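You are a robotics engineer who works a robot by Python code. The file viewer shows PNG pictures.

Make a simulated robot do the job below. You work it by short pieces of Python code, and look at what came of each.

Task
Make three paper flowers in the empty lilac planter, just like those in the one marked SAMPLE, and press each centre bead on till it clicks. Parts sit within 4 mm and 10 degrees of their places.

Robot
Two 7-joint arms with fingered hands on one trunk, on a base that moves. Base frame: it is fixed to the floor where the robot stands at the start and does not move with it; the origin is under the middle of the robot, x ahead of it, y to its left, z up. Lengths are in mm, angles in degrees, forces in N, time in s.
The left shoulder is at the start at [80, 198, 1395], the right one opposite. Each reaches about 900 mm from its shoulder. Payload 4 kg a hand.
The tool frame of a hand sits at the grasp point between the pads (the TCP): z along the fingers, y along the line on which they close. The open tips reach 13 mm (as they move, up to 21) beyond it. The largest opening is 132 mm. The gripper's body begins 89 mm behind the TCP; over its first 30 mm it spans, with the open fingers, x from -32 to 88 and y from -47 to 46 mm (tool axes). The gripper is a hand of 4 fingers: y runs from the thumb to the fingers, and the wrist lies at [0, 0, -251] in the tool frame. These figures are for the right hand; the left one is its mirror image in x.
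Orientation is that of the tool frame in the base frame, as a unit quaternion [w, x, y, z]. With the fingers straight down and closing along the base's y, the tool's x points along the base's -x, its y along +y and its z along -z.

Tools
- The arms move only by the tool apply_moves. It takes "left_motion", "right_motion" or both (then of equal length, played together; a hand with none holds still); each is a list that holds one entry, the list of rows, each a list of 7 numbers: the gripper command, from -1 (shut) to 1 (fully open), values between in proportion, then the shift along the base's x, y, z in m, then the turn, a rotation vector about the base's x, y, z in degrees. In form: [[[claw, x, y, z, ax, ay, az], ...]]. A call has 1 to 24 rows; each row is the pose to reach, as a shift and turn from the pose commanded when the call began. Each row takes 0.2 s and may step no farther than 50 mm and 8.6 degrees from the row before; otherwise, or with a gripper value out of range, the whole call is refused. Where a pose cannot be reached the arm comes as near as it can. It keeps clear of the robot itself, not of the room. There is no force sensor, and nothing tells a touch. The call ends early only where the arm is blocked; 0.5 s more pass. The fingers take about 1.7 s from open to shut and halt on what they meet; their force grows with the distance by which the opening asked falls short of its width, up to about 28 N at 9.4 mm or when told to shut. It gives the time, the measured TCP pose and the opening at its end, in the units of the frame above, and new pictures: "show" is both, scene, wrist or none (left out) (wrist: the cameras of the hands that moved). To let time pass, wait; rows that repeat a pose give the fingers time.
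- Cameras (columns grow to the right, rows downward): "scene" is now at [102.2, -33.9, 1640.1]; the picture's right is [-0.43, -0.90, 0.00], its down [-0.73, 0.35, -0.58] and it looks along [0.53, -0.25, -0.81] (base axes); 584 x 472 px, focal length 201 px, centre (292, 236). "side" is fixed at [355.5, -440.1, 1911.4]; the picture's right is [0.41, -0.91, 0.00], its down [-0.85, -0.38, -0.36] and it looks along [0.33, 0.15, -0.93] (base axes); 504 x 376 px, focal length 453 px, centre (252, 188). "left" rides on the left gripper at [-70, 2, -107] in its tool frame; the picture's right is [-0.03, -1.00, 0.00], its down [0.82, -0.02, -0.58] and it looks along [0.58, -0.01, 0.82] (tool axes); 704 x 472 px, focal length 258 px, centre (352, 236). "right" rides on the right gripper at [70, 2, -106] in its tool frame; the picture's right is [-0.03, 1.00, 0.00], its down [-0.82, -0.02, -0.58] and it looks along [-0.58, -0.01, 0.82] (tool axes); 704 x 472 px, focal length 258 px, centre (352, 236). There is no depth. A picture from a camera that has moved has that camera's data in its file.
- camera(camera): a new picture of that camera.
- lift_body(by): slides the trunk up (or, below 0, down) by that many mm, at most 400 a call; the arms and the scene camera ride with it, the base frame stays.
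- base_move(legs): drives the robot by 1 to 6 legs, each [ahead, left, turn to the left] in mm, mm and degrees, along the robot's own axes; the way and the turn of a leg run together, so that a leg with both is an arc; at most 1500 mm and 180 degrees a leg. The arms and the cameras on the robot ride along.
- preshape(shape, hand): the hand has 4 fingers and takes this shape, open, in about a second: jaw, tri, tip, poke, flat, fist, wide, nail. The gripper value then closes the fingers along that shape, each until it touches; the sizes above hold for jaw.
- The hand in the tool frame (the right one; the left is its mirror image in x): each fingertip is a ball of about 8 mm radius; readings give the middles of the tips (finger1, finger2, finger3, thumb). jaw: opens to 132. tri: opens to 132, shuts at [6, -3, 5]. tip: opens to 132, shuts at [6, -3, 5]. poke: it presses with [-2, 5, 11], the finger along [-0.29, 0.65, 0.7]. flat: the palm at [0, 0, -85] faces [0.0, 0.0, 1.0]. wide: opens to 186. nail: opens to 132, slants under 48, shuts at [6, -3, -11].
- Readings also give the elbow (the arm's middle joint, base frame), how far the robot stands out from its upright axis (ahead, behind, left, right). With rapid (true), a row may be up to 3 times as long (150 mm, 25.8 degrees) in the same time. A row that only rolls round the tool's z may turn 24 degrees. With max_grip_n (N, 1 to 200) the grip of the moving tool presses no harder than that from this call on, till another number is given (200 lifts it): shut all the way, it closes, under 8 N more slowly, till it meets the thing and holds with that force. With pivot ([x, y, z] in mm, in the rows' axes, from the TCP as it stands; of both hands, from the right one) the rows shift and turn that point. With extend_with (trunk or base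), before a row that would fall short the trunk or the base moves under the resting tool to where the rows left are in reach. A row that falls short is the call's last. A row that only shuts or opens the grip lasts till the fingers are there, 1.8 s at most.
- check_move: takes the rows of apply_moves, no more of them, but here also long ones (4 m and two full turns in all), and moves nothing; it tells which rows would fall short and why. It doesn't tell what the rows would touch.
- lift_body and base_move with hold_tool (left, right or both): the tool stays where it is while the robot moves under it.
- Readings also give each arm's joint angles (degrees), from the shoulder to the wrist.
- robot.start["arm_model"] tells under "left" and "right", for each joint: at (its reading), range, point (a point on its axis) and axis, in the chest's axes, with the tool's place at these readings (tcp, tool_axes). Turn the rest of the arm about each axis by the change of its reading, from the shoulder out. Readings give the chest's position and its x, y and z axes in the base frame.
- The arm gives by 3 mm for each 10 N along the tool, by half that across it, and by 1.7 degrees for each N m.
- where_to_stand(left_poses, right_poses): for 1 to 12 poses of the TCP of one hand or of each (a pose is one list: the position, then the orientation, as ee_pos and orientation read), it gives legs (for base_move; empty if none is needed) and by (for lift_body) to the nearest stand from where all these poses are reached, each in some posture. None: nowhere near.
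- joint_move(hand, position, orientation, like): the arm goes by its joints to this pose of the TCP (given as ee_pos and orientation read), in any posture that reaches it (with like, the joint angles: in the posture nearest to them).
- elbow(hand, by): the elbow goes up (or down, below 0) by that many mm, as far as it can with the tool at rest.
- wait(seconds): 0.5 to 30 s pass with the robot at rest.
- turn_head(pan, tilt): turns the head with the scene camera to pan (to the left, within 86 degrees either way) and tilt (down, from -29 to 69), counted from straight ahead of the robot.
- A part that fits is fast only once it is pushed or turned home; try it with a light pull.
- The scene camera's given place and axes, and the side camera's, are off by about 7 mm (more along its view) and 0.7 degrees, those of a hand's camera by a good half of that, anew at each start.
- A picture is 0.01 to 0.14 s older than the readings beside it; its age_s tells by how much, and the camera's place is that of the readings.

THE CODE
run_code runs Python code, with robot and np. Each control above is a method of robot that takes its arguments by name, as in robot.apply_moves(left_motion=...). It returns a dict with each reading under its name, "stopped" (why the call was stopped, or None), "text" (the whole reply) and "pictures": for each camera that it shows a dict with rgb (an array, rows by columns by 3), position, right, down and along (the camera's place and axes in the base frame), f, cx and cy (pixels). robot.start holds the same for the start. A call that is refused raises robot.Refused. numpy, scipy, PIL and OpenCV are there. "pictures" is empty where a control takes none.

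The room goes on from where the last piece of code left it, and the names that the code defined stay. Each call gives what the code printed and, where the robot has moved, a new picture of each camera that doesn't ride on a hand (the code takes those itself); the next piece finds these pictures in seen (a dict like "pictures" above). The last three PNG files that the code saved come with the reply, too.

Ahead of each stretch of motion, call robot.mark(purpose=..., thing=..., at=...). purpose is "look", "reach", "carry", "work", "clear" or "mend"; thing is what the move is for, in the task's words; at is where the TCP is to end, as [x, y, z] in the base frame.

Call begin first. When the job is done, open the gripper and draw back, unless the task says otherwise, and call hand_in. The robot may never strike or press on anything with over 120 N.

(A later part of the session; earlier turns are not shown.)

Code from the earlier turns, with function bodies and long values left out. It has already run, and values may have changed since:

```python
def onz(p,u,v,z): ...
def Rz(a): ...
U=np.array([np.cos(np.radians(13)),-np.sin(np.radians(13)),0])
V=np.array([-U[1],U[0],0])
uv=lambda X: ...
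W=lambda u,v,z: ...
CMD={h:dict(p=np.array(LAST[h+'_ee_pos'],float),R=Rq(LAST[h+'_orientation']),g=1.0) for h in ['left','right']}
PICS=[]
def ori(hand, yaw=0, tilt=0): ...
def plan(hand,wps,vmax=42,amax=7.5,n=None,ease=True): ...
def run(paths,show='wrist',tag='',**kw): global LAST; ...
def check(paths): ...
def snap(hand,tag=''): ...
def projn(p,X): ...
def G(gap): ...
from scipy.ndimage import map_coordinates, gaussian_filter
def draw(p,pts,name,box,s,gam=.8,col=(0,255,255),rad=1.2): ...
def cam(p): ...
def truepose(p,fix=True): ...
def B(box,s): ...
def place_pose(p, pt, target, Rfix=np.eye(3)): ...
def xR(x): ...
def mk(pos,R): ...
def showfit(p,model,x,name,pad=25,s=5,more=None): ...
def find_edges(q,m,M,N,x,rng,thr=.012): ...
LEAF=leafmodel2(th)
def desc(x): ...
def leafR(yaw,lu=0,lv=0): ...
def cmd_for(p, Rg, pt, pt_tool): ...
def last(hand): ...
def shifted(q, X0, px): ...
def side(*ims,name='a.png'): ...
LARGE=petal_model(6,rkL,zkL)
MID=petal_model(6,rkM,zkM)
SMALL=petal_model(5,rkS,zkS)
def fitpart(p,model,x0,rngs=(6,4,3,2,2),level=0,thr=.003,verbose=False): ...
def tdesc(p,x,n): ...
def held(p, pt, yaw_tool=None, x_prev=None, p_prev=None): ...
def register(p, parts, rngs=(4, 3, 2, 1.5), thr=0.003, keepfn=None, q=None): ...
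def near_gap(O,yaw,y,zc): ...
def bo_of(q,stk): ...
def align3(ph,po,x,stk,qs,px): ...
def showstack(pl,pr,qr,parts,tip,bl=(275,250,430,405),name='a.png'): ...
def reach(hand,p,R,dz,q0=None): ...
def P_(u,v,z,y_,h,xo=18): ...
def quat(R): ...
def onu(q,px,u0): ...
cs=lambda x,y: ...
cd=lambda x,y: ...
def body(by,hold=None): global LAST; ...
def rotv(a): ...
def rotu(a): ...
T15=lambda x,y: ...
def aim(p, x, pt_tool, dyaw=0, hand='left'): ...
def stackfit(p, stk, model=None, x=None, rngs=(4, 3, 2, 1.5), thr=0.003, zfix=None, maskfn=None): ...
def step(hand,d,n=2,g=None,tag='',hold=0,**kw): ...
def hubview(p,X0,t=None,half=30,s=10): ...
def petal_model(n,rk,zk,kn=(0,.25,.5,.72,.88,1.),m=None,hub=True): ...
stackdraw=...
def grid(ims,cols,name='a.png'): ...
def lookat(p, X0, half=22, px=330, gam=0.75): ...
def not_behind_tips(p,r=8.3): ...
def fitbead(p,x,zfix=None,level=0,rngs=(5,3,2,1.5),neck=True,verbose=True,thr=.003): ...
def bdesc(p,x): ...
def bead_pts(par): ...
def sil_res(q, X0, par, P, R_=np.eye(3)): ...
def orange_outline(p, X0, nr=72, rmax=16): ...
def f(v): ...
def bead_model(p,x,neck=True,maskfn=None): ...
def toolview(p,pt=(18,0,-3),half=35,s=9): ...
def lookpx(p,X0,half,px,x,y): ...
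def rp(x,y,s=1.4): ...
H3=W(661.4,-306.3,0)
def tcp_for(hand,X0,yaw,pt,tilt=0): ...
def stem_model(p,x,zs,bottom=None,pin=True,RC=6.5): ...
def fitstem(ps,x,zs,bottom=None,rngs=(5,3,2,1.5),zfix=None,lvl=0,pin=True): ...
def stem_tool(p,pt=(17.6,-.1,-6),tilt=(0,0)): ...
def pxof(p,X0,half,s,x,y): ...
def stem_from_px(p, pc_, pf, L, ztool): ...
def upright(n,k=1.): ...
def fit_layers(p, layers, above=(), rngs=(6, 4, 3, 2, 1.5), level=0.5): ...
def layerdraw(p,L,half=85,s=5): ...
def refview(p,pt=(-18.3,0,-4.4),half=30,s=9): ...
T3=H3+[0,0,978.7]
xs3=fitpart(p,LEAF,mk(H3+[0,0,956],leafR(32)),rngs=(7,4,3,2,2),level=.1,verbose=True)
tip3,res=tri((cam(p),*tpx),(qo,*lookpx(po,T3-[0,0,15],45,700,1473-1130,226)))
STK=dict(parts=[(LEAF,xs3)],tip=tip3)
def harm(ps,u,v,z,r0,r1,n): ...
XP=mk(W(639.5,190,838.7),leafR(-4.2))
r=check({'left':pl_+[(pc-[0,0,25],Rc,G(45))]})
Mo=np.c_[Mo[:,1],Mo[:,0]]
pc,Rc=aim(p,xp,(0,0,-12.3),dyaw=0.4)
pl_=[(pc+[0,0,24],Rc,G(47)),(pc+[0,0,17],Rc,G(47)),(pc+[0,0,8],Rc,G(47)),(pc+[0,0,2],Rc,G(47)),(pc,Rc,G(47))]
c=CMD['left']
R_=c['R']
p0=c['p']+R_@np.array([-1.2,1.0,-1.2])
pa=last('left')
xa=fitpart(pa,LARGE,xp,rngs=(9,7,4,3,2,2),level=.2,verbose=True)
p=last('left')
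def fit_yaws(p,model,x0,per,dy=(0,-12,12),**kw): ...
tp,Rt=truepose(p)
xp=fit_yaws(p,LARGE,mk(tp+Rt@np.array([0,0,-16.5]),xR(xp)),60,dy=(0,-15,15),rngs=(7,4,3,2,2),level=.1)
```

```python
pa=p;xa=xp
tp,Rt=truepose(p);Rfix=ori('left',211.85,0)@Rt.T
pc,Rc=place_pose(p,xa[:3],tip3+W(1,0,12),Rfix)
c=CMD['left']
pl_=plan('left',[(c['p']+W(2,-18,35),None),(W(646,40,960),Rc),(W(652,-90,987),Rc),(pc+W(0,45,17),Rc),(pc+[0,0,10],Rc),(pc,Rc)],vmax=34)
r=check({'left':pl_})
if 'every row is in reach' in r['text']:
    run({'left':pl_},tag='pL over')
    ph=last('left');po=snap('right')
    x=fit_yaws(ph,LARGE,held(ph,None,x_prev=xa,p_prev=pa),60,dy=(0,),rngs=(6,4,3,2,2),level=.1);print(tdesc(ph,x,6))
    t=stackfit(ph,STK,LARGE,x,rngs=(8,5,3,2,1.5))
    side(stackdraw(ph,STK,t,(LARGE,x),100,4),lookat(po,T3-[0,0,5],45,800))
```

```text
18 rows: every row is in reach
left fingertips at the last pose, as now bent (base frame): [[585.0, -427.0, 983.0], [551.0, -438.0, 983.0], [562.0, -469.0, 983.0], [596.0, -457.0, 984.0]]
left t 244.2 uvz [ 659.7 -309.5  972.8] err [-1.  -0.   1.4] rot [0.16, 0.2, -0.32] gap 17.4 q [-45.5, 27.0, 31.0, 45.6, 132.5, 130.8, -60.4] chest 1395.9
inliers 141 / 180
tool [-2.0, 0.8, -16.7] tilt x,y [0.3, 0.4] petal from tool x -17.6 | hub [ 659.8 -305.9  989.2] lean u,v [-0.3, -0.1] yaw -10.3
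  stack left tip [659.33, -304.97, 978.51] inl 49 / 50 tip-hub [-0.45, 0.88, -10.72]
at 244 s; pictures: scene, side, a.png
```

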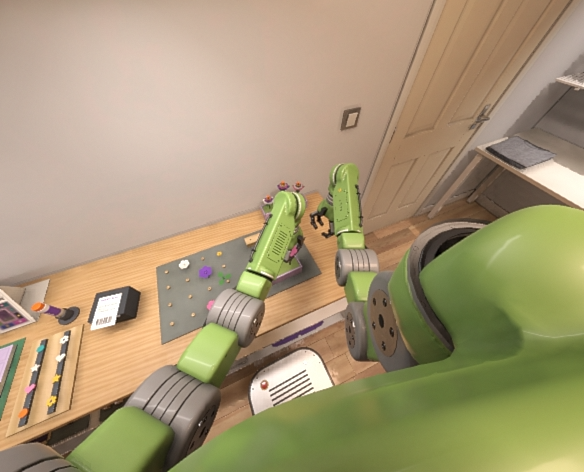

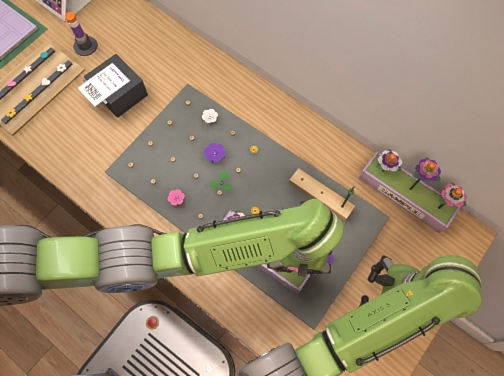

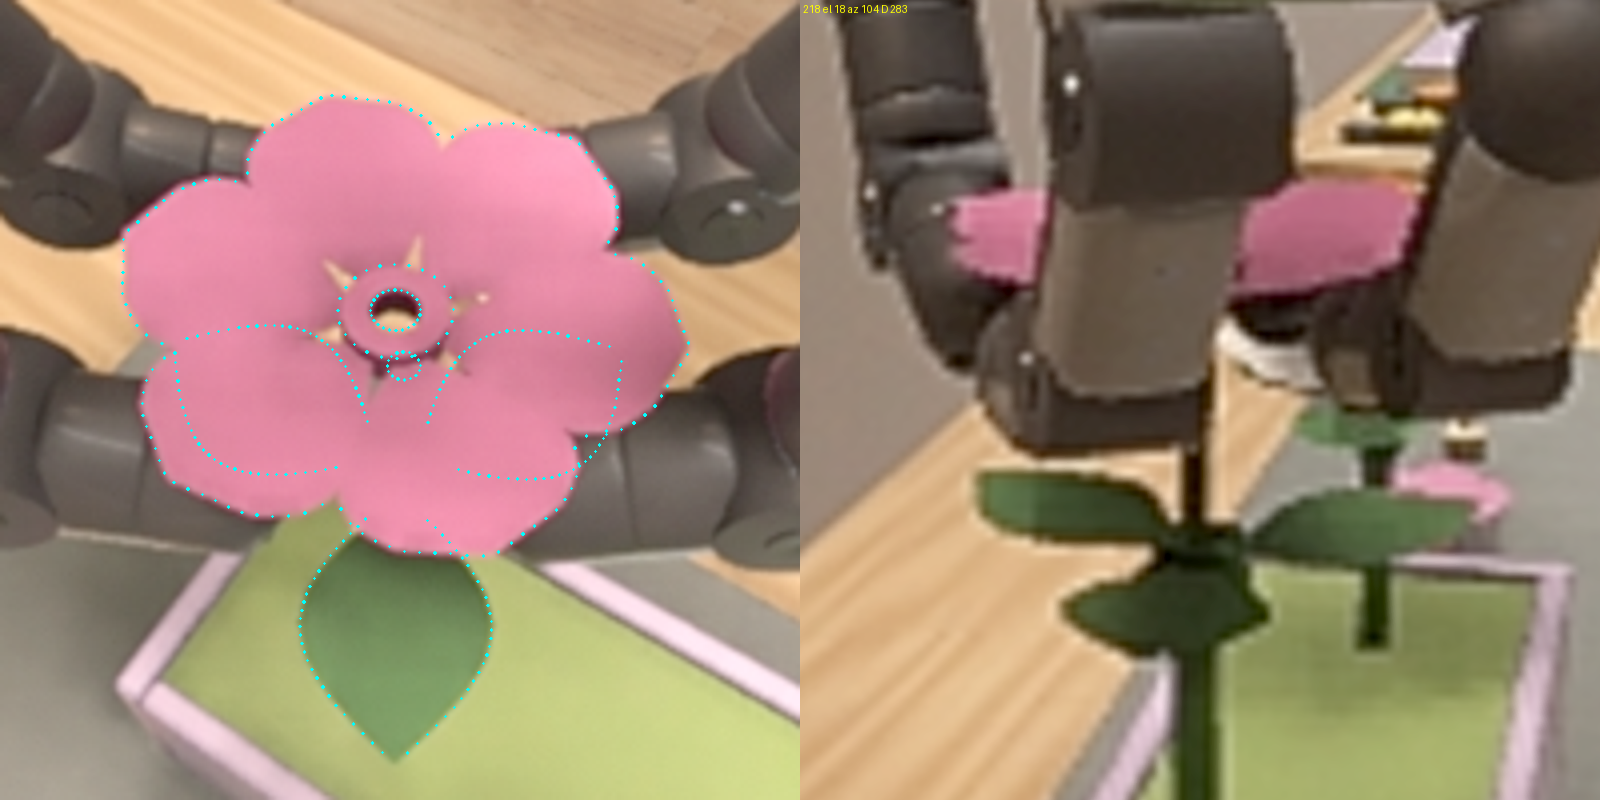

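```python
step('left',W(-.9,.6,-4.6),n=2,tag='pL near')
ph2=last('left');x2=fitpart(ph2,LARGE,held(ph2,None,x_prev=x,p_prev=ph),rngs=(4,3,2,2),level=.1);print(tdesc(ph2,x2,6))
t2=stackfit(ph2,STK,LARGE,x2,rngs=(6,4,3,2,1.5))
side(hubview(ph2,x2[:3],None,20,15),hubview(ph2,x2[:3],t2,20,15))
```

```text
left t 245.1 uvz [ 659.2 -308.7  967.4] err [-0.5  0.2  0.6] rot [-0.16, 0.03, -0.43] gap 17.4 q [-45.6, 26.6, 30.6, 46.2, 133.0, 129.7, -59.7] chest 1395.9
tool [-2.0, 0.8, -16.7] tilt x,y [0.4, 0.4] petal from tool x -17.7 | hub [ 660.8 -307.5  983.9] lean u,v [-0.7, 0.0] yaw -10.3
  stack left tip [660.94, -306.87, 978.09] inl 44 / 45 tip-hub [0.1, 0.66, -5.84]
at 245 s; pictures: scene, side, a.png
```

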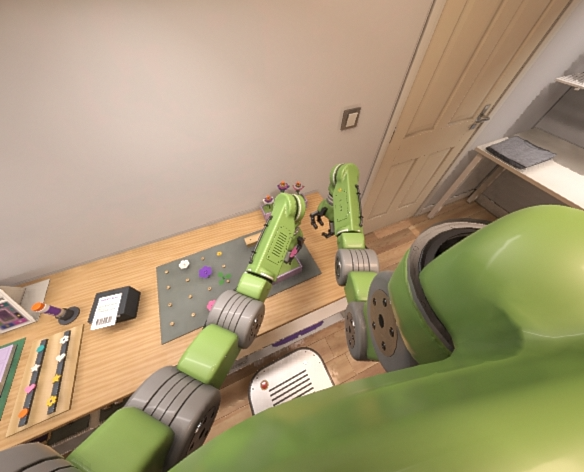

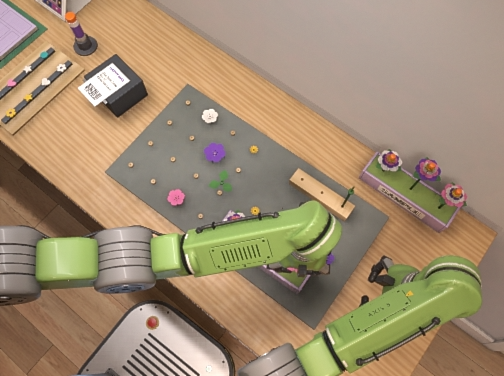

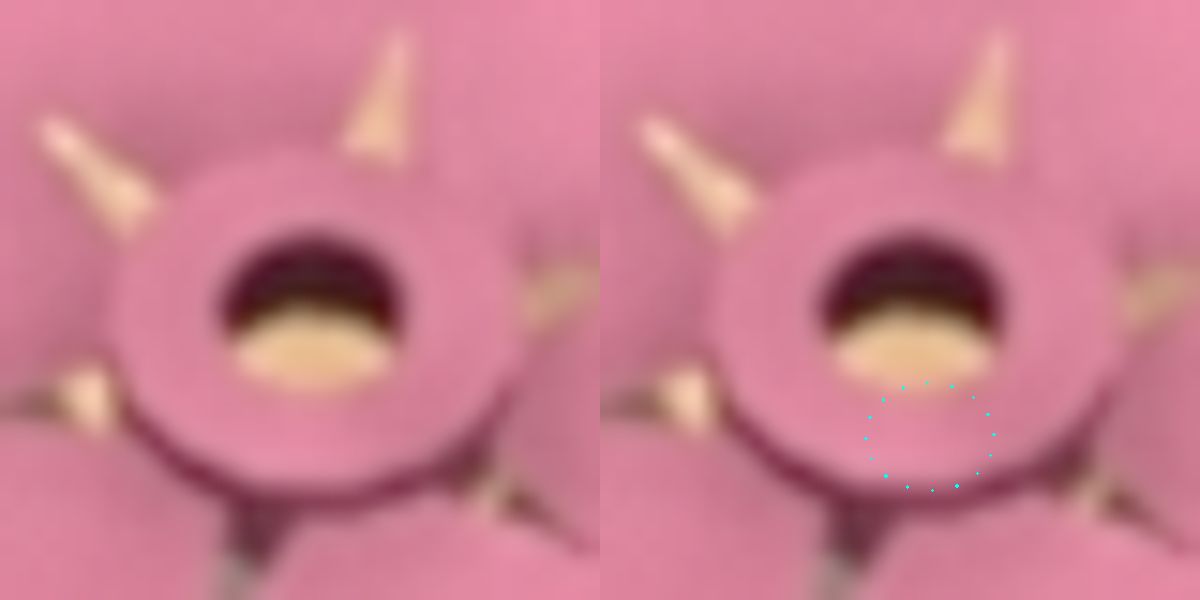

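```python
po=snap('right')
Xc=T3-[0,0,5]
q0=shifted(cam(po),t2-[0,0,21.7]+W(.9,0,0),lookpx(po,Xc,45,800,1200-800,535))
qs_=register(po,[(LEAF,mk(xs3[:3]+t2-tip3,xR(xs3)))],rngs=(2,1.5,1),q=q0)
def drawq(p,q,pts,X0,half=40,s=12):
    c=np.array([704,472])-projn(q,X0);return draw(p,projn(q,pts),None,(int(c[0])-half,int(c[1])-half+5,int(c[0])+half,int(c[1])+half-5),s,.6)
pts=np.vstack([LARGE[0]@xR(x2).T+x2[:3],LEAF[0]@xR(xs3).T+xs3[:3]+t2-tip3,[t2-[0,0,z_] for z_ in range(0,20,2)]])
side(drawq(po,qs_,pts,t2,40,14))
```

```text
reg right [1.46, -0.33] inl 137 / 174
at 245 s; pictures: a.png
```

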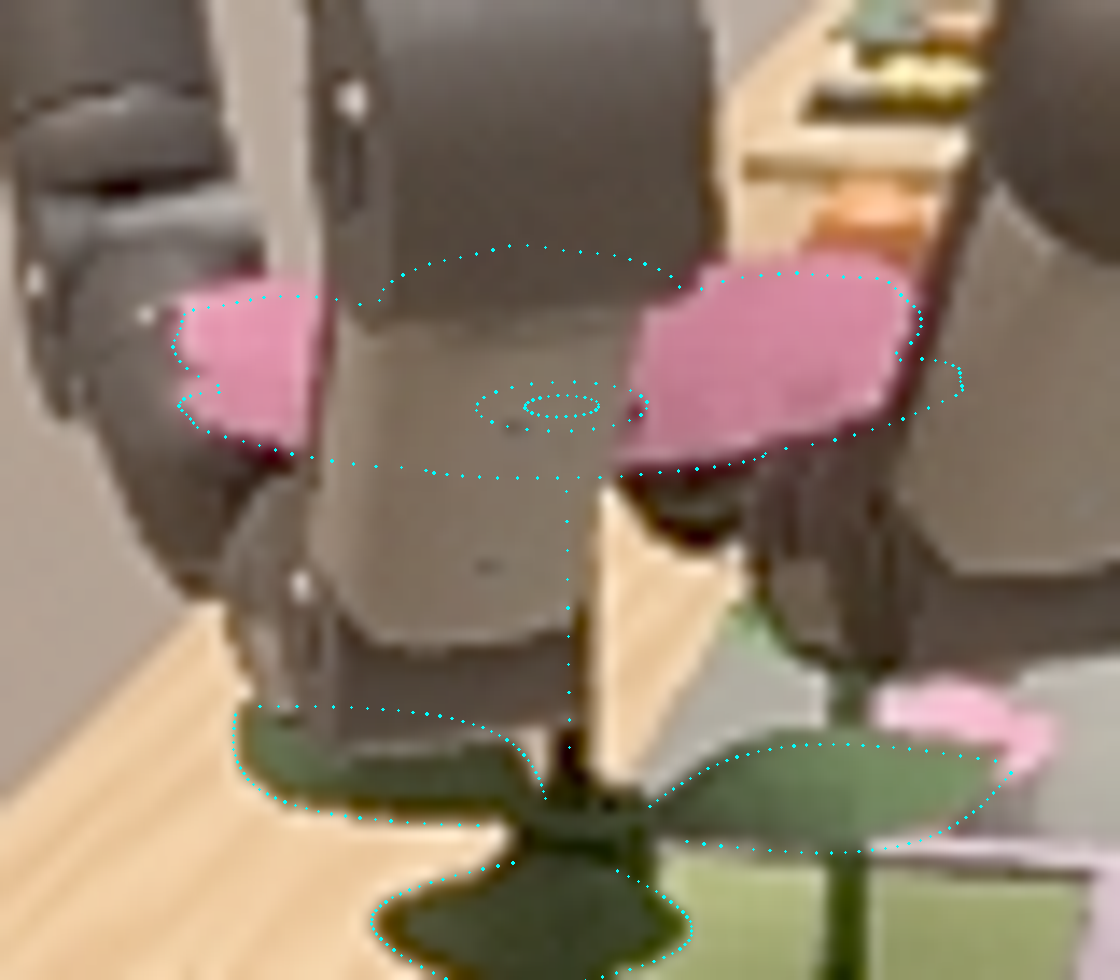

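```python
c=CMD['left'];d=W(.15,.55,0)
run({'left':[(c['p']+d+[0,0,z_],c['R'],c['g']) for z_ in(-1.5,-4.5,-8.5)]},tag='pL enter')
ph3=last('left');x3=fitpart(ph3,LARGE,held(ph3,None,x_prev=x2,p_prev=ph2),rngs=(4,3,2,2),level=.1);print(tdesc(ph3,x3,6))
t3=stackfit(ph3,STK,LARGE,x3,rngs=(6,4,3,2,1.5))
side(hubview(ph3,x3[:3],None,20,15),stackdraw(ph3,STK,t3,(LARGE,x3),100,3))
```

```text
left t 246.8 uvz [ 658.5 -306.6  960.1] err [-1.5  1.7  1.8] rot [-0.03, -0.06, -0.32] gap 17.4 q [-45.5, 26.4, 29.6, 46.5, 133.9, 128.3, -58.9] chest 1395.3
tool [-2.0, 0.6, -16.9] tilt x,y [0.4, 0.5] petal from tool x -17.6 | hub [ 659.6 -304.9  975.7] lean u,v [-0.7, 0.2] yaw -10.4
  stack left tip [659.6, -305.65, 978.21] inl 39 / 39 tip-hub [0.01, -0.76, 2.53]
at 247 s; pictures: scene, side, a.png
```

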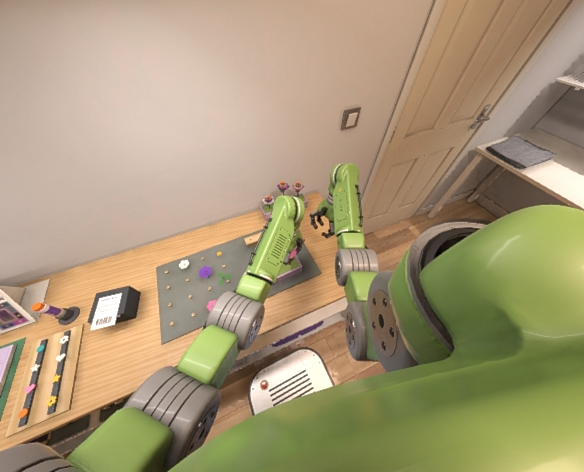

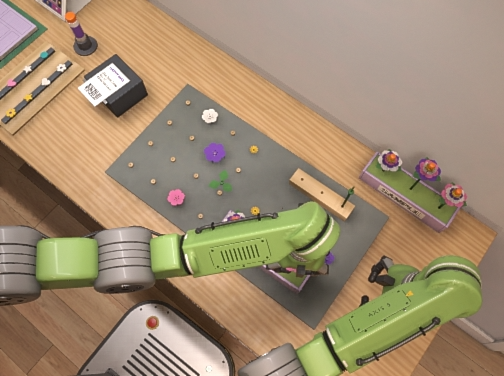

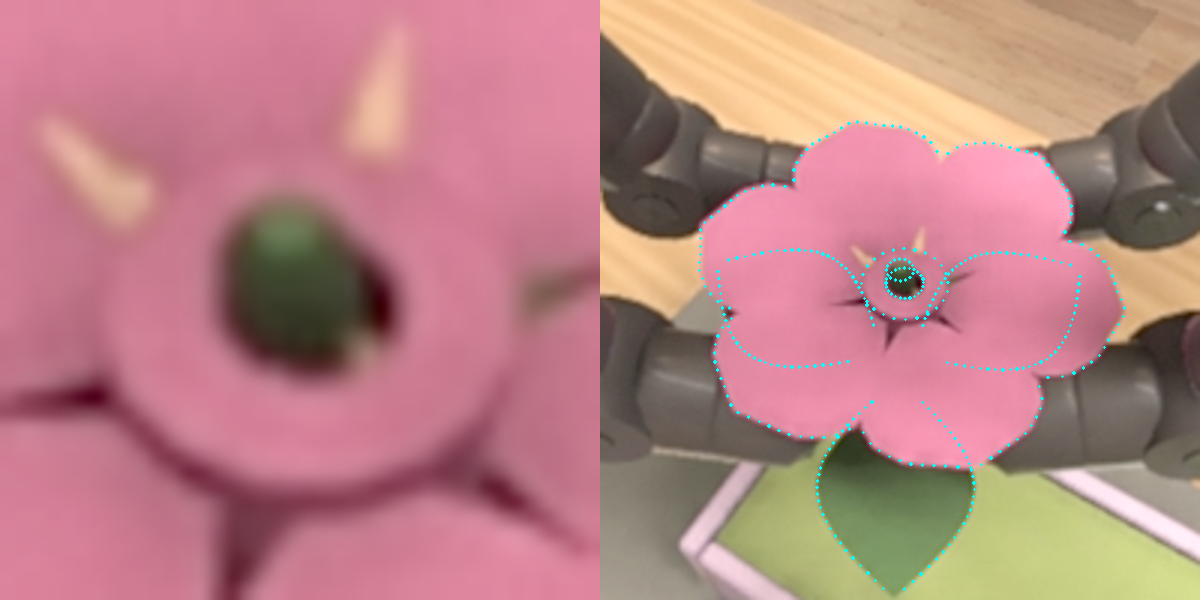

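```python
c=CMD['left'];R_=c['R'];p0=c['p']+W(0,-.4,-4);p1=p0+R_@np.array([-1.7,.3,0])
run({'left':[(c['p']+W(0,-.4,-2),R_,c['g']),(p0,R_,c['g'])]},show=None)
robot.mark(purpose='clear',thing='large pink petal layer',at=[float(a) for a in p1+[0,0,32]])
run({'left':[(p0,R_,G(27)),((p0+p1)/2,R_,G(35)),(p1,R_,G(41)),(p1,R_,G(46.5)),(p1,R_,G(46.5)),(p1+[0,0,6],R_,G(46.5)),(p1+[0,0,18],R_,G(46.5)),(p1+[0,0,32],R_,G(46.5))]},tag='pL released',max_grip_n=200)
p=last('left');po=snap('right')
xw=fit_yaws(p,LARGE,mk(t3*[1,1,0]+[0,0,959.5],leafR(0)),60,dy=(0,-12,12),rngs=(7,4,3,2,2),level=.1);print(desc(xw))
L3=fit_layers(p,[(LEAF,mk(xw[:3]-[0,0,4],leafR(33)))],above=[(LARGE,xw)])
side(layerdraw(p,[(LARGE,xw)]+L3,85,4.5),lookat(po,T3-[0,0,15],45,760))
```

```text
left t 247.6 uvz [ 659.7 -306.3  955.6] err [-0.2  2.4  1.3] rot [-0.16, 0.03, -0.43] gap 17.4 q [-45.5, 26.5, 28.9, 46.5, 134.6, 127.3, -58.3] chest 1395.4
left t 251.3 uvz [ 660.8 -305.6  986.1] err [-0.4  2.  -0.2] rot [-0.27, 0.01, -0.32] gap 47.0 q [-45.3, 25.6, 34.1, 46.2, 130.1, 134.0, -62.9] chest 1395.3
inliers 147 / 180
hub [ 662.2 -306.6  960.2] lean u,v [0.7, 0.3] yaw -0.6
   38 hub [ 662.2 -306.6  956.7] lean u,v [0.7, 0.3] yaw 33.3
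at 251 s; pictures: scene, side, a.png
```

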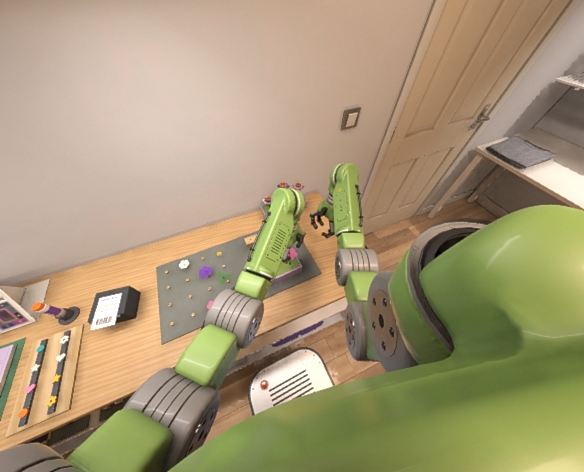

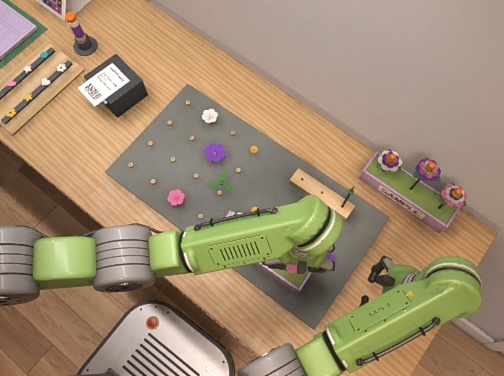

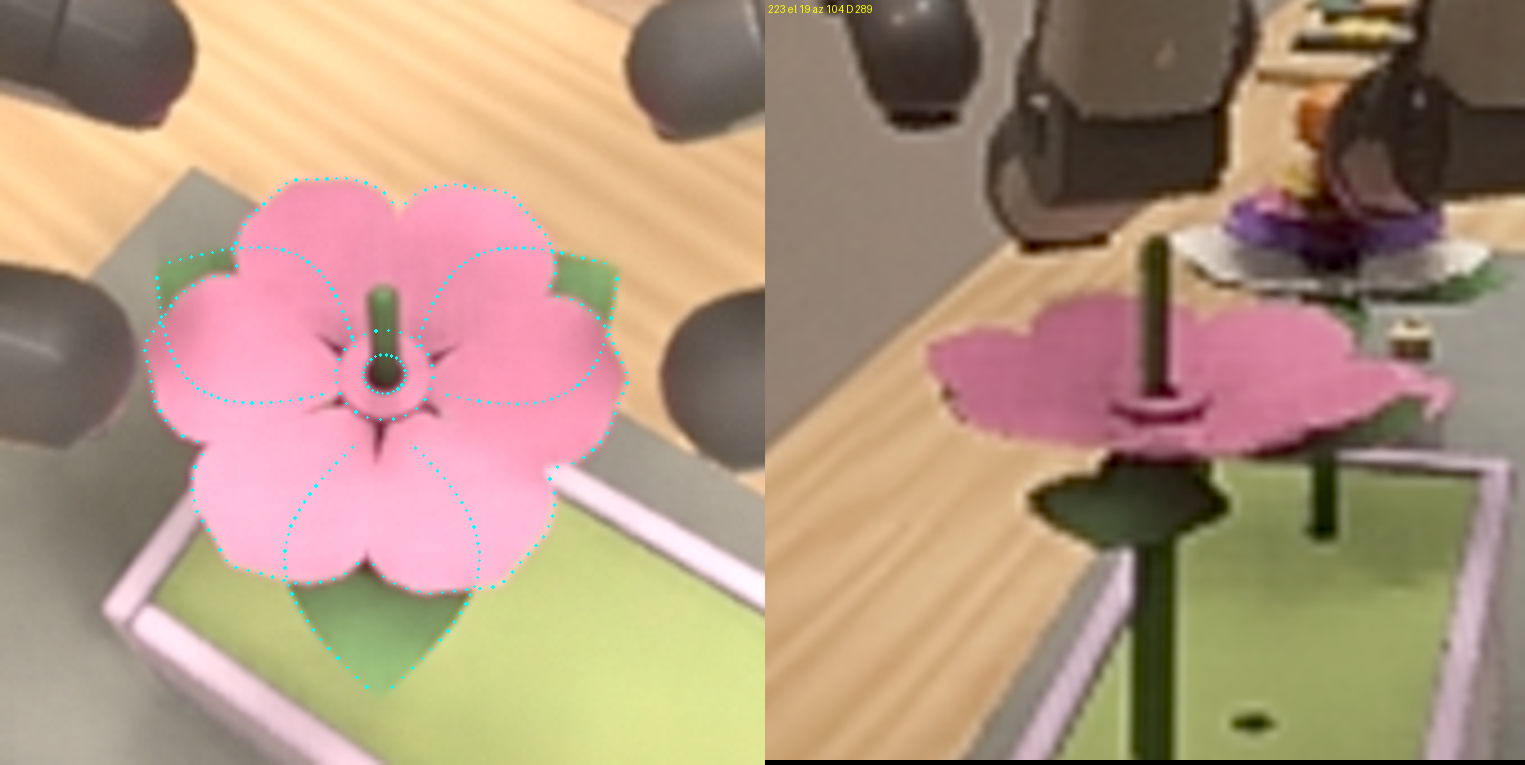

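```python
tip3=onz(cam(p),*pxof(p,L3[0][1][:3],85,4.5,384,297),xw[2]+18.0);print(uv(tip3),uv(tip3-xw[:3]))
STK=dict(parts=[(LARGE,xw),L3[0]],tip=tip3)
for i,mod,n,x0 in [(108,MID,6,(-18.4,0,-1.7)),(109,MID,6,(-18.4,0,-1.7)),(111,MID,6,(-18.4,0,0)),(122,SMALL,5,(-13.8,0,-.5)),(123,SMALL,5,(-12.5,0,-.5)),(125,SMALL,5,(-11.7,0,-.5))]:
    p_=PICS[i];tp,Rt=truepose(p_);x_=fitpart(p_,mod,mk(tp+Rt@np.array(x0),Rt@np.diag([1.,-1,-1])),rngs=(5,3,2,2),level=.05);print(i,p_['tag'],'TCP',uv(p_['tp']),uv(tp),tdesc(p_,x_,n),p_['tips'][[0,3]].tolist())
for dz in (0,-30,-50,-70):
    print(dz,[(yw,reach('left',*tcp_for('left',W(874,113.7,838.7),yw,(-18.4,0,-1.7)),dz)) for yw in (201,261)])
for dz in (0,-50):
    print(dz,'R pick',[(yw,reach('right',*tcp_for('right',W(744.3,-356.6,831.5),yw,(13.8,0,-.5)),dz)) for yw in (88.8,160.8)])
    print(dz,'R place',[(yw,reach('right',*tcp_for('right',H3+[0,0,990],yw,(11.7,0,-.5),-8),dz)) for yw in (73.85,145.85,217.85)])
    print(dz,'L place',[(yw,reach('left',*tcp_for('left',H3+[0,0,990],yw,(-18.4,0,1)),dz)) for yw in (211.85,271.85)],'R view',reach('right',W(700,-470,965),ori('right',104,14),dz))
```

```text
[ 661.4 -306.8  978.2] [-0.8 -0.2 18. ]
108 pM down TCP [778.4 -49.5 838.6] [777.6 -49.7 837. ] tool [-19.0, 0.8, -0.9] tilt x,y [-0.6, 0.2] petal from tool x -0.2 | hub [795.2 -42.4 837.9] lean u,v [0.3, 0.4] yaw -159.7 [[-18.3, 26.6, -10.7], [-18.7, -26.8, -11.4]]
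109 pM close TCP [778.7 -47.3 836.5] [779.6 -48.7 836. ] tool [-18.5, 0.2, -1.8] tilt x,y [-0.3, -0.5] petal from tool x -0.8 | hub [796.9 -42.2 837.9] lean u,v [0.2, -0.3] yaw -159.1 [[-17.8, 24.3, -10.6], [-20.1, -25.1, -10.9]]
111 pM lift TCP [779.3 -49.8 845.2] [778.4 -49.2 845.9] tool [-18.5, 0.4, 0.9] tilt x,y [1.9, 1.2] petal from tool x -0.8 | hub [795.6 -42.5 845. ] lean u,v [-2.4, 0.4] yaw -159.1 [[-17.8, 22.4, -9.7], [-19.8, -22.9, -11.1]]
122 pS down TCP [ 875.1 -130.5  831. ] [ 875.3 -130.8  831.2] tool [-14.6, 0.6, 0.1] tilt x,y [-1.1, 0.0] petal from tool x -0.2 | hub [ 878.6 -116.6  831.1] lean u,v [0.0, 1.1] yaw -105.0 [[-18.1, 21.4, -10.7], [-17.1, -21.8, -10.2]]
123 pS close TCP [ 874.9 -130.7  831.9] [ 875.6 -129.8  830.7] tool [-11.6, -0.6, -0.2] tilt x,y [-7.7, -0.1] petal from tool x -0.6 | hub [ 879.1 -118.8  830.9] lean u,v [1.9, 7.4] yaw -104.6 [[-17.7, 17.0, -10.0], [-18.4, -18.5, -10.3]]
125 pS lift2 TCP [ 874.9 -129.2  838.7] [ 874.6 -128.8  837.7] tool [-11.7, -0.6, -0.6] tilt x,y [-7.6, -0.3] petal from tool x -0.7 | hub [ 878.2 -117.7  838.4] lean u,v [2.0, 7.2] yaw -104.5 [[-17.7, 17.0, -10.0], [-18.4, -18.5, -10.3]]
0 [(201, (8.0, [3.0, 62.0, -12.0, 19.0, 158.0, 79.0, -95.0])), (261, (16.3, [1.0, 62.0, -12.0, 19.0, 158.0, 77.0, -33.0]))]
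-30 [(201, (0.0, [3.0, 58.0, -5.0, 21.0, 154.0, 89.0, -98.0])), (261, (7.3, [1.0, 65.0, -12.0, 19.0, 156.0, 83.0, -35.0]))]
-50 [(201, (0.0, [3.0, 50.0, 5.0, 26.0, 151.0, 97.0, -102.0])), (261, (1.8, [1.0, 67.0, -12.0, 19.0, 155.0, 87.0, -36.0]))]
-70 [(201, (0.0, [3.0, 46.0, 11.0, 28.0, 148.0, 103.0, -104.0])), (261, (0.0, [1.0, 57.0, -1.0, 25.0, 151.0, 97.0, -41.0]))]
0 R pick [(88.8, (0.0, [3.0, 11.0, 26.0, 53.0, 145.0, 109.0, -37.0])), (160.8, (0.0, [5.0, 6.0, 33.0, 51.0, 145.0, 109.0, -110.0]))]
0 R place [(73.85, (0.0, [-8.0, -13.0, 59.0, 69.0, 97.0, 164.0, -53.0])), (145.85, (0.0, [-6.0, -25.0, 61.0, 80.0, 117.0, 144.0, -109.0])), (217.85, (0.0, [3.0, -41.0, 92.0, 54.0, 143.0, 123.0, -172.0]))]
0 L place [(211.85, (0.0, [-47.0, 26.0, 35.0, 46.0, 130.0, 135.0, -62.0])), (271.85, (0.0, [-46.0, 34.0, 23.0, 49.0, 130.0, 134.0, -2.0]))] R view (0.0, [26.0, 7.0, 48.0, 50.0, 129.0, 151.0, -98.0])
-50 R pick [(88.8, (0.0, [3.0, 8.0, 32.0, 58.0, 138.0, 122.0, -44.0])), (160.8, (0.0, [5.0, 2.0, 40.0, 55.0, 139.0, 121.0, -116.0]))]
-50 R place [(73.85, (0.0, [-8.0, -20.0, 82.0, 53.0, 97.0, 164.0, -53.0])), (145.85, (0.0, [-6.0, -29.0, 77.0, 73.0, 111.0, 152.0, -115.0])), (217.85, (15.2, [1.0, -43.0, 95.0, 60.0, 137.0, 130.0, -172.0]))]
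-50 L place [(211.85, (0.0, [-47.0, 25.0, 44.0, 42.0, 123.0, 144.0, -69.0])), (271.85, (0.0, [-46.0, 34.0, 28.0, 50.0, 121.0, 147.0, -11.0]))] R view (0.0, [26.0, 5.0, 63.0, 41.0, 122.0, 159.0, -105.0])
at 251 s; pictures: none, as the robot has not moved
```

```python
pr0=PICS[142];pl0=PICS[143];print(pr0['tag'],pl0['hand'])
tp,Rt=truepose(pr0)
def wire(pw_,tp,Rt,sgn=1):
    pts=[]
    for z_ in (-89,-119,-149,-180):
        pts+=[tp+Rt@np.array([sgn*x_,y_,z_]) for x_,y_ in [(-32,y) for y in range(-47,48,6)]+[(x,-47) for x in range(-32,89,6)]+[(x,47) for x in range(-32,89,6)]]
    return projn(cam(pw_),np.array(pts))
im1=draw(pl0,wire(pl0,tp,Rt),None,(100,0,560,330),2.1,.7,rad=1)
# left hand seen by the right camera while it was down at the leaf set
pr1=PICS[199];pl1=PICS[198];print(pr1['hand'],pl1['hand'],pl1['tag'])
tp,Rt=truepose(pl1)
im2=draw(pr1,wire(pr1,tp,Rt,-1),None,(300,60,520,260),4,.7,rad=1)
side(im1,im2)
```

```text
b1 hover left
right left l2 hover
at 251 s; pictures: a.png
```

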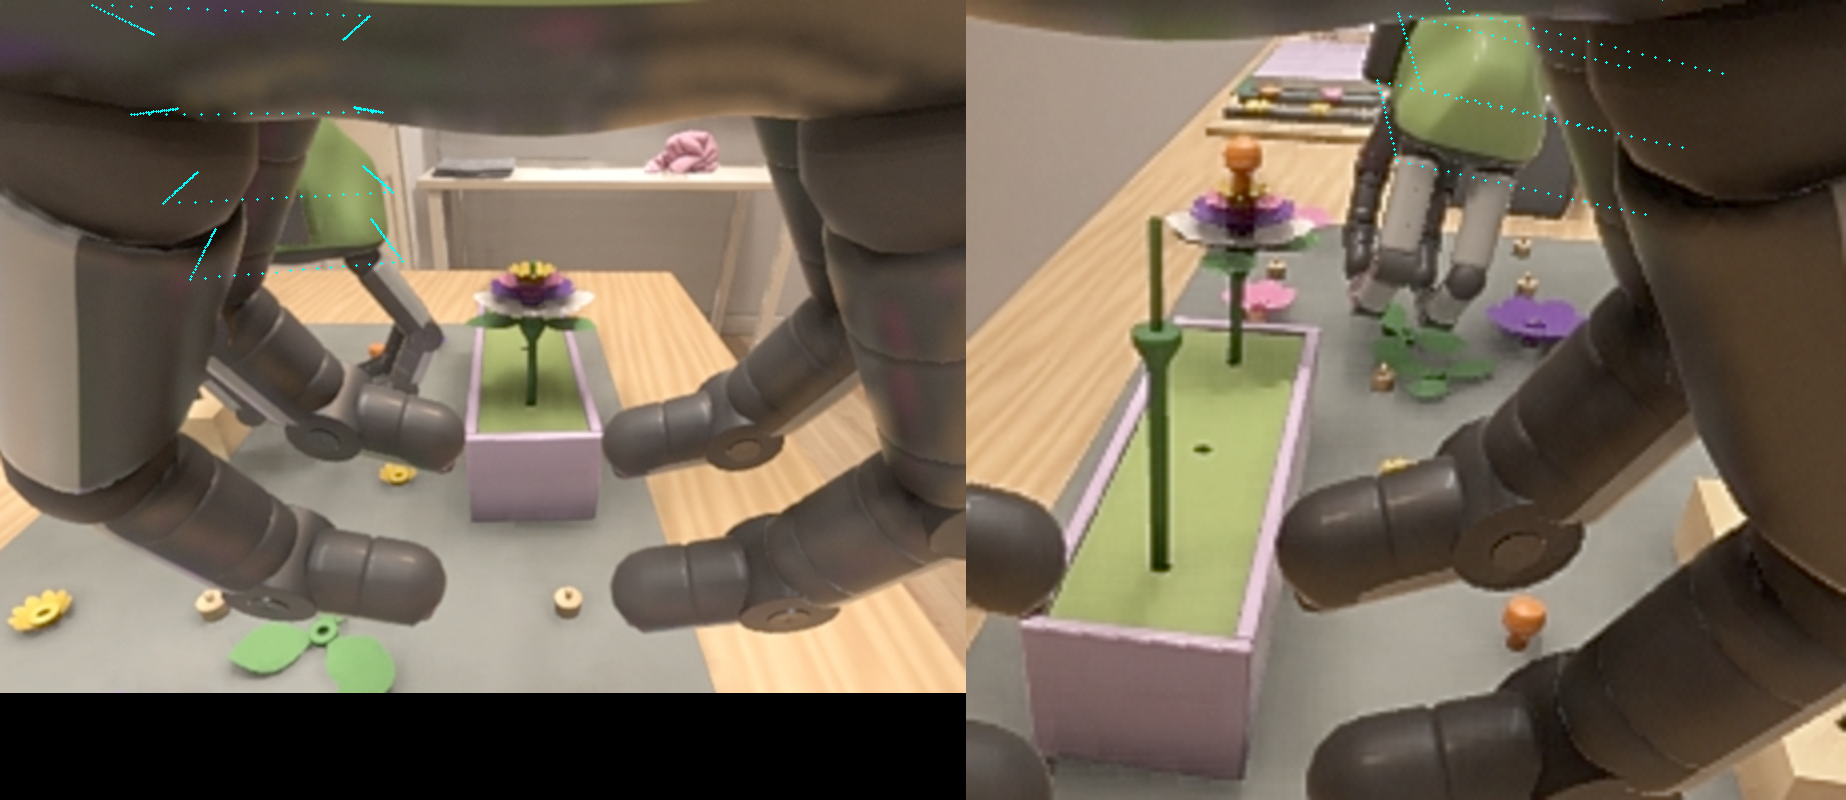

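```python
bb=B((300,60),4)
cor=onz(cam(pr1),*bb(1254-966,636),882);cor2=onz(cam(pr1),*bb(1022-966,620),882);cor3=onz(cam(pr1),*bb(1320-966,328),882);print(uv(cor),uv(cor2),uv(cor3))
def hand_pts(hand,pos,R_,gap):
    # spheres (centre, radius) that cover the fingers and the housing
    sg=1 if hand=='right' else -1;yb=gap/2+8;out=[]
    zk=-11-np.interp(gap,[0,24,47],[3,7,11]);yk=yb+np.interp(gap,[0,24,47],[25,24.7,23])
    for x_ in(18,-18):
        for s_ in(1,-1):
            ch=[np.array([x_,s_*yb,-11.]),np.array([x_,s_*yk,zk]),np.array([x_,s_*(yk+21),-52.]),np.array([x_,s_*36,-92.])];rr=[7.8,8.7,11,12]
            for j in range(3):
                for t_ in np.linspace(0,1,6): out.append((ch[j]*(1-t_)+ch[j+1]*t_,rr[j]*(1-t_)+rr[j+1]*t_))
            out+=[(np.array([x_+dx,s_*(yb+dy),-3.]),1.) for dx in(-3,3) for dy in(-4,2)]
    for z_ in(-94,-105,-115,-130,-145,-160):
        for x_ in np.arange(-27,84,11.):
            for y_ in(-42,-21,0,21,42):
                if x_<35 or (abs(y_)<25 and z_>-125): out.append((np.array([sg*x_,y_,z_]),5.))
    return np.array([pos+R_@c_ for c_,r_ in out]),np.array([r_ for c_,r_ in out])
def cyl_d(P,c,r,z0,z1):
    dr=np.linalg.norm((P-c)[:,:2],axis=1)-r;dz=np.maximum(z0-P[:,2],P[:,2]-z1);return np.where((dr>0)&(dz>0),np.hypot(dr,dz),np.maximum(dr,dz))
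ea=(cor3-cor)/np.linalg.norm(cor3-cor);eb=np.cross([0,0,1.],ea)
def planter_d(P):
    a=(P-cor)@ea;b=(P-cor)@eb;D=np.c_[np.maximum(-a,a-246),np.maximum(-b,b-68),P[:,2]-882];return np.where((D>0).any(1),np.linalg.norm(np.maximum(D,0),axis=1),D.max(1))
def clear(hand,pos,R_,gap,obs):
    P,r_=hand_pts(hand,pos,R_,gap);o={k:round(float((cyl_d(P,*v)-r_).min()),1) for k,v in obs.items()};o['planter']=round(float((planter_d(P)-r_).min()),1);return o
OB={'b3':(W(782,-314.2,0),7.5,836,845),'b2':(W(781.6,-254.3,0),7.5,836,845),'f3':(H3,35,950,965),'f3top':(H3,16,965,992)}
for yw in (156,160.8,165,232.8-360+360,88.8,16.8,304.8):
    print(yw,clear('right',*tcp_for('right',W(744.3,-356.6,831.2),yw,(13.8,0,0)),28,OB))
```

```text
[ 696.  -339.3  882. ] [ 629.5 -346.4  882. ] [ 688.3 -108.1  882. ]
156 {'b3': 0.3, 'b2': 39.9, 'f3': 16.1, 'f3top': 35.1, 'planter': 18.7}
160.8 {'b3': 3.3, 'b2': 39.0, 'f3': 14.0, 'f3top': 33.0, 'planter': 18.1}
165 {'b3': 6.3, 'b2': 38.9, 'f3': 12.7, 'f3top': 31.7, 'planter': 15.9}
232.8 {'b3': 39.9, 'b2': 80.3, 'f3': 14.5, 'f3top': 33.5, 'planter': -9.8}
88.8 {'b3': -4.1, 'b2': 55.5, 'f3': 2.6, 'f3top': 21.6, 'planter': -19.6}
16.8 {'b3': 1.0, 'b2': 33.5, 'f3': 11.7, 'f3top': 35.0, 'planter': 15.3}
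304.8 {'b3': -1.6, 'b2': 53.3, 'f3': -1.2, 'f3top': 16.6, 'planter': 29.4}
at 251 s; pictures: none, as the robot has not moved
```

```python
XW=mk(W(874,113.7,838.2),leafR(21));XS=mk(W(744.3,-356.6,831.2),leafR(160.8))
pL=last('left');pR=last('right')
pcl,Rcl=cmd_for(pL,ori('left',201,0),XW[:3],(-18.4,0,14+42))
pcr,Rcr=cmd_for(pR,ori('right',161.5,0),XS[:3],(13.8,0,22+42))
pl_=plan('left',[(W(690,-220,998),Rcl,G(42)),(W(800,20,950),Rcl,G(38)),(pcl,Rcl,G(38))],vmax=44)
pr_=plan('right',[(W(728,-420,945),ori('right',140,5),G(28)),(pcr,Rcr,G(28))],n=len(pl_))
print(min(min(clear('right',a,R_,28,OB).values()) for a,R_,g in pr_))
r=check({'left':pl_,'right':pr_})
if 'every row is in reach' in r['text']:
    robot.mark(purpose='reach',thing='white middle petal layer (left) and small purple petal layer (right)',at=[float(a) for a in pcl-[0,0,58]])
    run({'left':pl_,'right':pr_},show=None)
    r=body(-42)
    pl=snap('left','wM hover');pr=snap('right','pS hover')
    xm=fit_yaws(pl,MID,XW,60,dy=(0,),rngs=(9,6,4,3,2,2),level=.5);print(tdesc(pl,xm,6))
    xs=fit_yaws(pr,SMALL,XS,72,dy=(0,),rngs=(9,6,4,3,2,2),level=.5);print(tdesc(pr,xs,5))
    side(showfit(pl,MID,xm,None,pad=45,s=4),draw(pr,projn(cam(pr),SMALL[0]@xR(xs).T+xs[:3]),None,(200,150,560,420),3,.7))
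```

```text
17.2
12 rows: every row is in reach
left fingertips at the last pose, as now bent (base frame): [[873.0, -55.0, 904.0], [837.0, -60.0, 904.0], [846.0, -122.0, 904.0], [881.0, -117.0, 905.0]]
right fingertips at the last pose, as now bent (base frame): [[635.0, -534.0, 905.0], [605.0, -515.0, 904.0], [628.0, -477.0, 904.0], [658.0, -496.0, 905.0]]
left t 254.8 uvz [858.5 104.8 895.8] err [0.6 0.1 2.3] rot [-0.06, -0.02, -0.36] gap 38.4 q [2.3, 46.1, 11.7, 25.6, 148.9, 100.2, -102.5] chest 1396.4
right t 254.8 uvz [ 728.4 -351.7  893.4] err [ 1.1 -1.5  2.6] rot [0.02, 0.2, -0.02] gap 26.9 q [4.7, 0.2, 43.1, 56.4, 136.8, 123.8, -118.5] chest 1396.4
left t 256.0 uvz [858.4 106.1 853.1] err [0.5 1.4 1.6] rot [-0.06, -0.02, -0.36] gap 38.4 q [2.3, 46.3, 11.3, 25.8, 148.9, 100.3, -102.6] chest 1353.7
right t 256.0 uvz [ 729.3 -351.6  850.8] err [ 2.  -1.4  2. ] rot [-0.01, 0.09, -0.02] gap 26.9 q [4.6, 0.1, 43.5, 56.2, 136.6, 123.9, -118.6] chest 1353.7
trunk moved -42.7 None
inliers 164 / 180
tool [-16.4, 1.7, 14.8] tilt x,y [-0.5, 0.1] petal from tool x 0.8 | hub [872.5 112.7 838.2] lean u,v [0.3, 0.2] yaw 20.4
inliers 137 / 158
tool [15.9, -0.4, 20.1] tilt x,y [0.5, 0.0] petal from tool x -35.5 | hub [ 743.1 -355.7  831.8] lean u,v [0.6, 0.0] yaw 160.7
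at 256 s; pictures: scene, side, a.png
```

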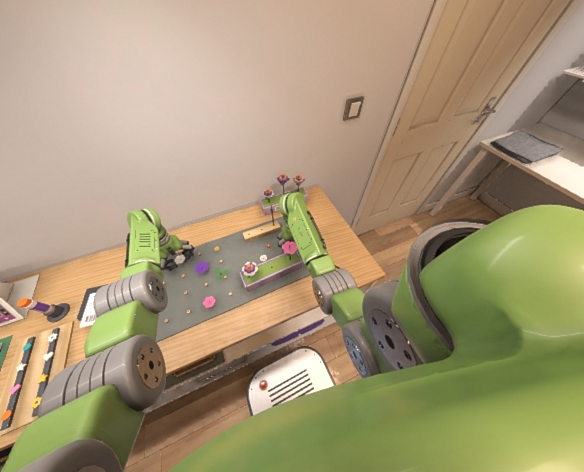

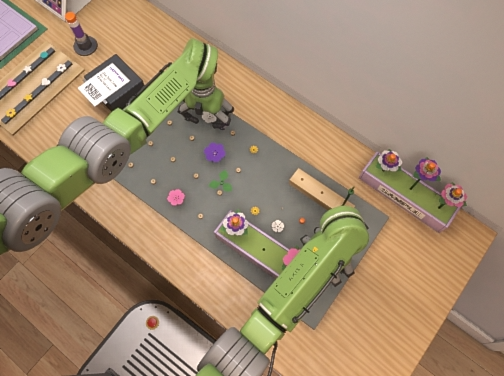

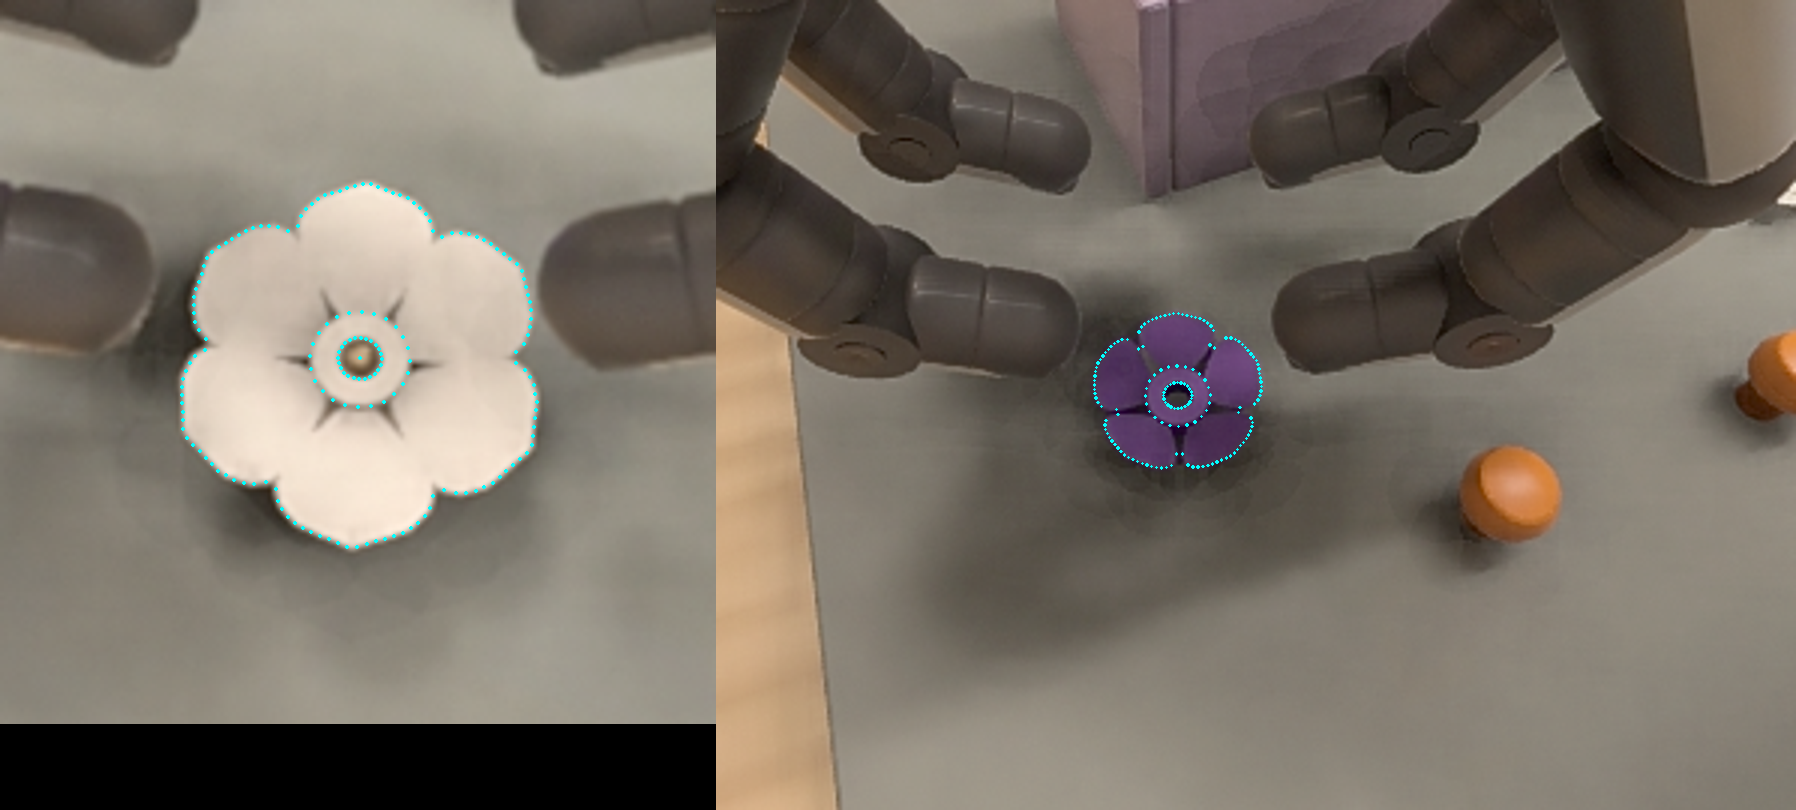

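```python
b3=onz(cam(pr),*B((200,150),3)(1514-716,490),844.5);print(uv(b3));OB['b3']=(b3*[1,1,0],7.5,836,845)
pcl,Rcl=aim(pl,xm,(-18.4,0,-1.5),dyaw=.8)
pcr,Rcr=aim(pr,xs,(13.8,-.2,-.1),dyaw=-.5,hand='right')
tp,Rt=truepose(pr);Rg=Rt@Rz(-.5);print(np.degrees(np.arctan2(-Rg[:,0]@V,-Rg[:,0]@U)),clear('right',xs[:3]-Rg@np.array([13.8,-.2,-.1]),Rg,26,OB))
pl_=[(pcl+[0,0,z_],Rcl,G(38)) for z_ in(12,6,2,0)];pr_=[(pcr+[0,0,z_],Rcr,G(27)) for z_ in(15,8,3,0)]
run({'left':pl_,'right':pr_},tag='down')
pl=last('left');pr=last('right')
xm=fitpart(pl,MID,xm,rngs=(6,4,3,2,2),level=.2);print(tdesc(pl,xm,6),pl['tips'].tolist())
xs=fitpart(pr,SMALL,xs,rngs=(6,4,3,2,2),level=.2);print(tdesc(pr,xs,5),pr['tips'].tolist())
side(showfit(pl,MID,xm,None,pad=35,s=4),draw(pr,projn(cam(pr),SMALL[0]@xR(xs).T+xs[:3]),None,(270,190,540,380),4,.7))
```

```text
[ 781.6 -314.6  844.5]
161.6947617268324 {'b3': 4.9, 'b2': 39.4, 'f3': 12.4, 'f3top': 31.4, 'planter': 16.1}
left t 257.3 uvz [855.3 107.1 838.3] err [-0.1  1.2  3.1] rot [-0.17, -0.03, -0.25] gap 38.4 q [2.5, 48.2, 7.7, 24.4, 150.6, 96.4, -101.8] chest 1353.8
right t 257.3 uvz [ 731.3 -351.5  832.4] err [ 2.1 -0.7  3.7] rot [-0.18, 0.37, -0.05] gap 26.7 q [4.6, 1.8, 40.0, 55.0, 139.3, 119.5, -116.4] chest 1353.8
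tool [-18.7, -0.0, -1.2] tilt x,y [-0.5, 0.5] petal from tool x 0.1 | hub [872.6 112.9 839.1] lean u,v [0.5, 0.5] yaw 20.3 [[-17.7, 27.0, -11.3], [17.8, 27.6, -11.1], [18.2, -27.0, -10.9], [-16.8, -27.3, -11.2]]
tool [14.3, 0.5, -0.1] tilt x,y [0.5, 0.4] petal from tool x -34.8 | hub [ 742.8 -355.   832.3] lean u,v [0.5, -0.5] yaw 160.6 [[17.9, 21.0, -11.6], [-17.7, 22.3, -10.2], [-17.4, -21.7, -10.1], [18.3, -20.3, -11.0]]
at 257 s; pictures: scene, side, a.png
```

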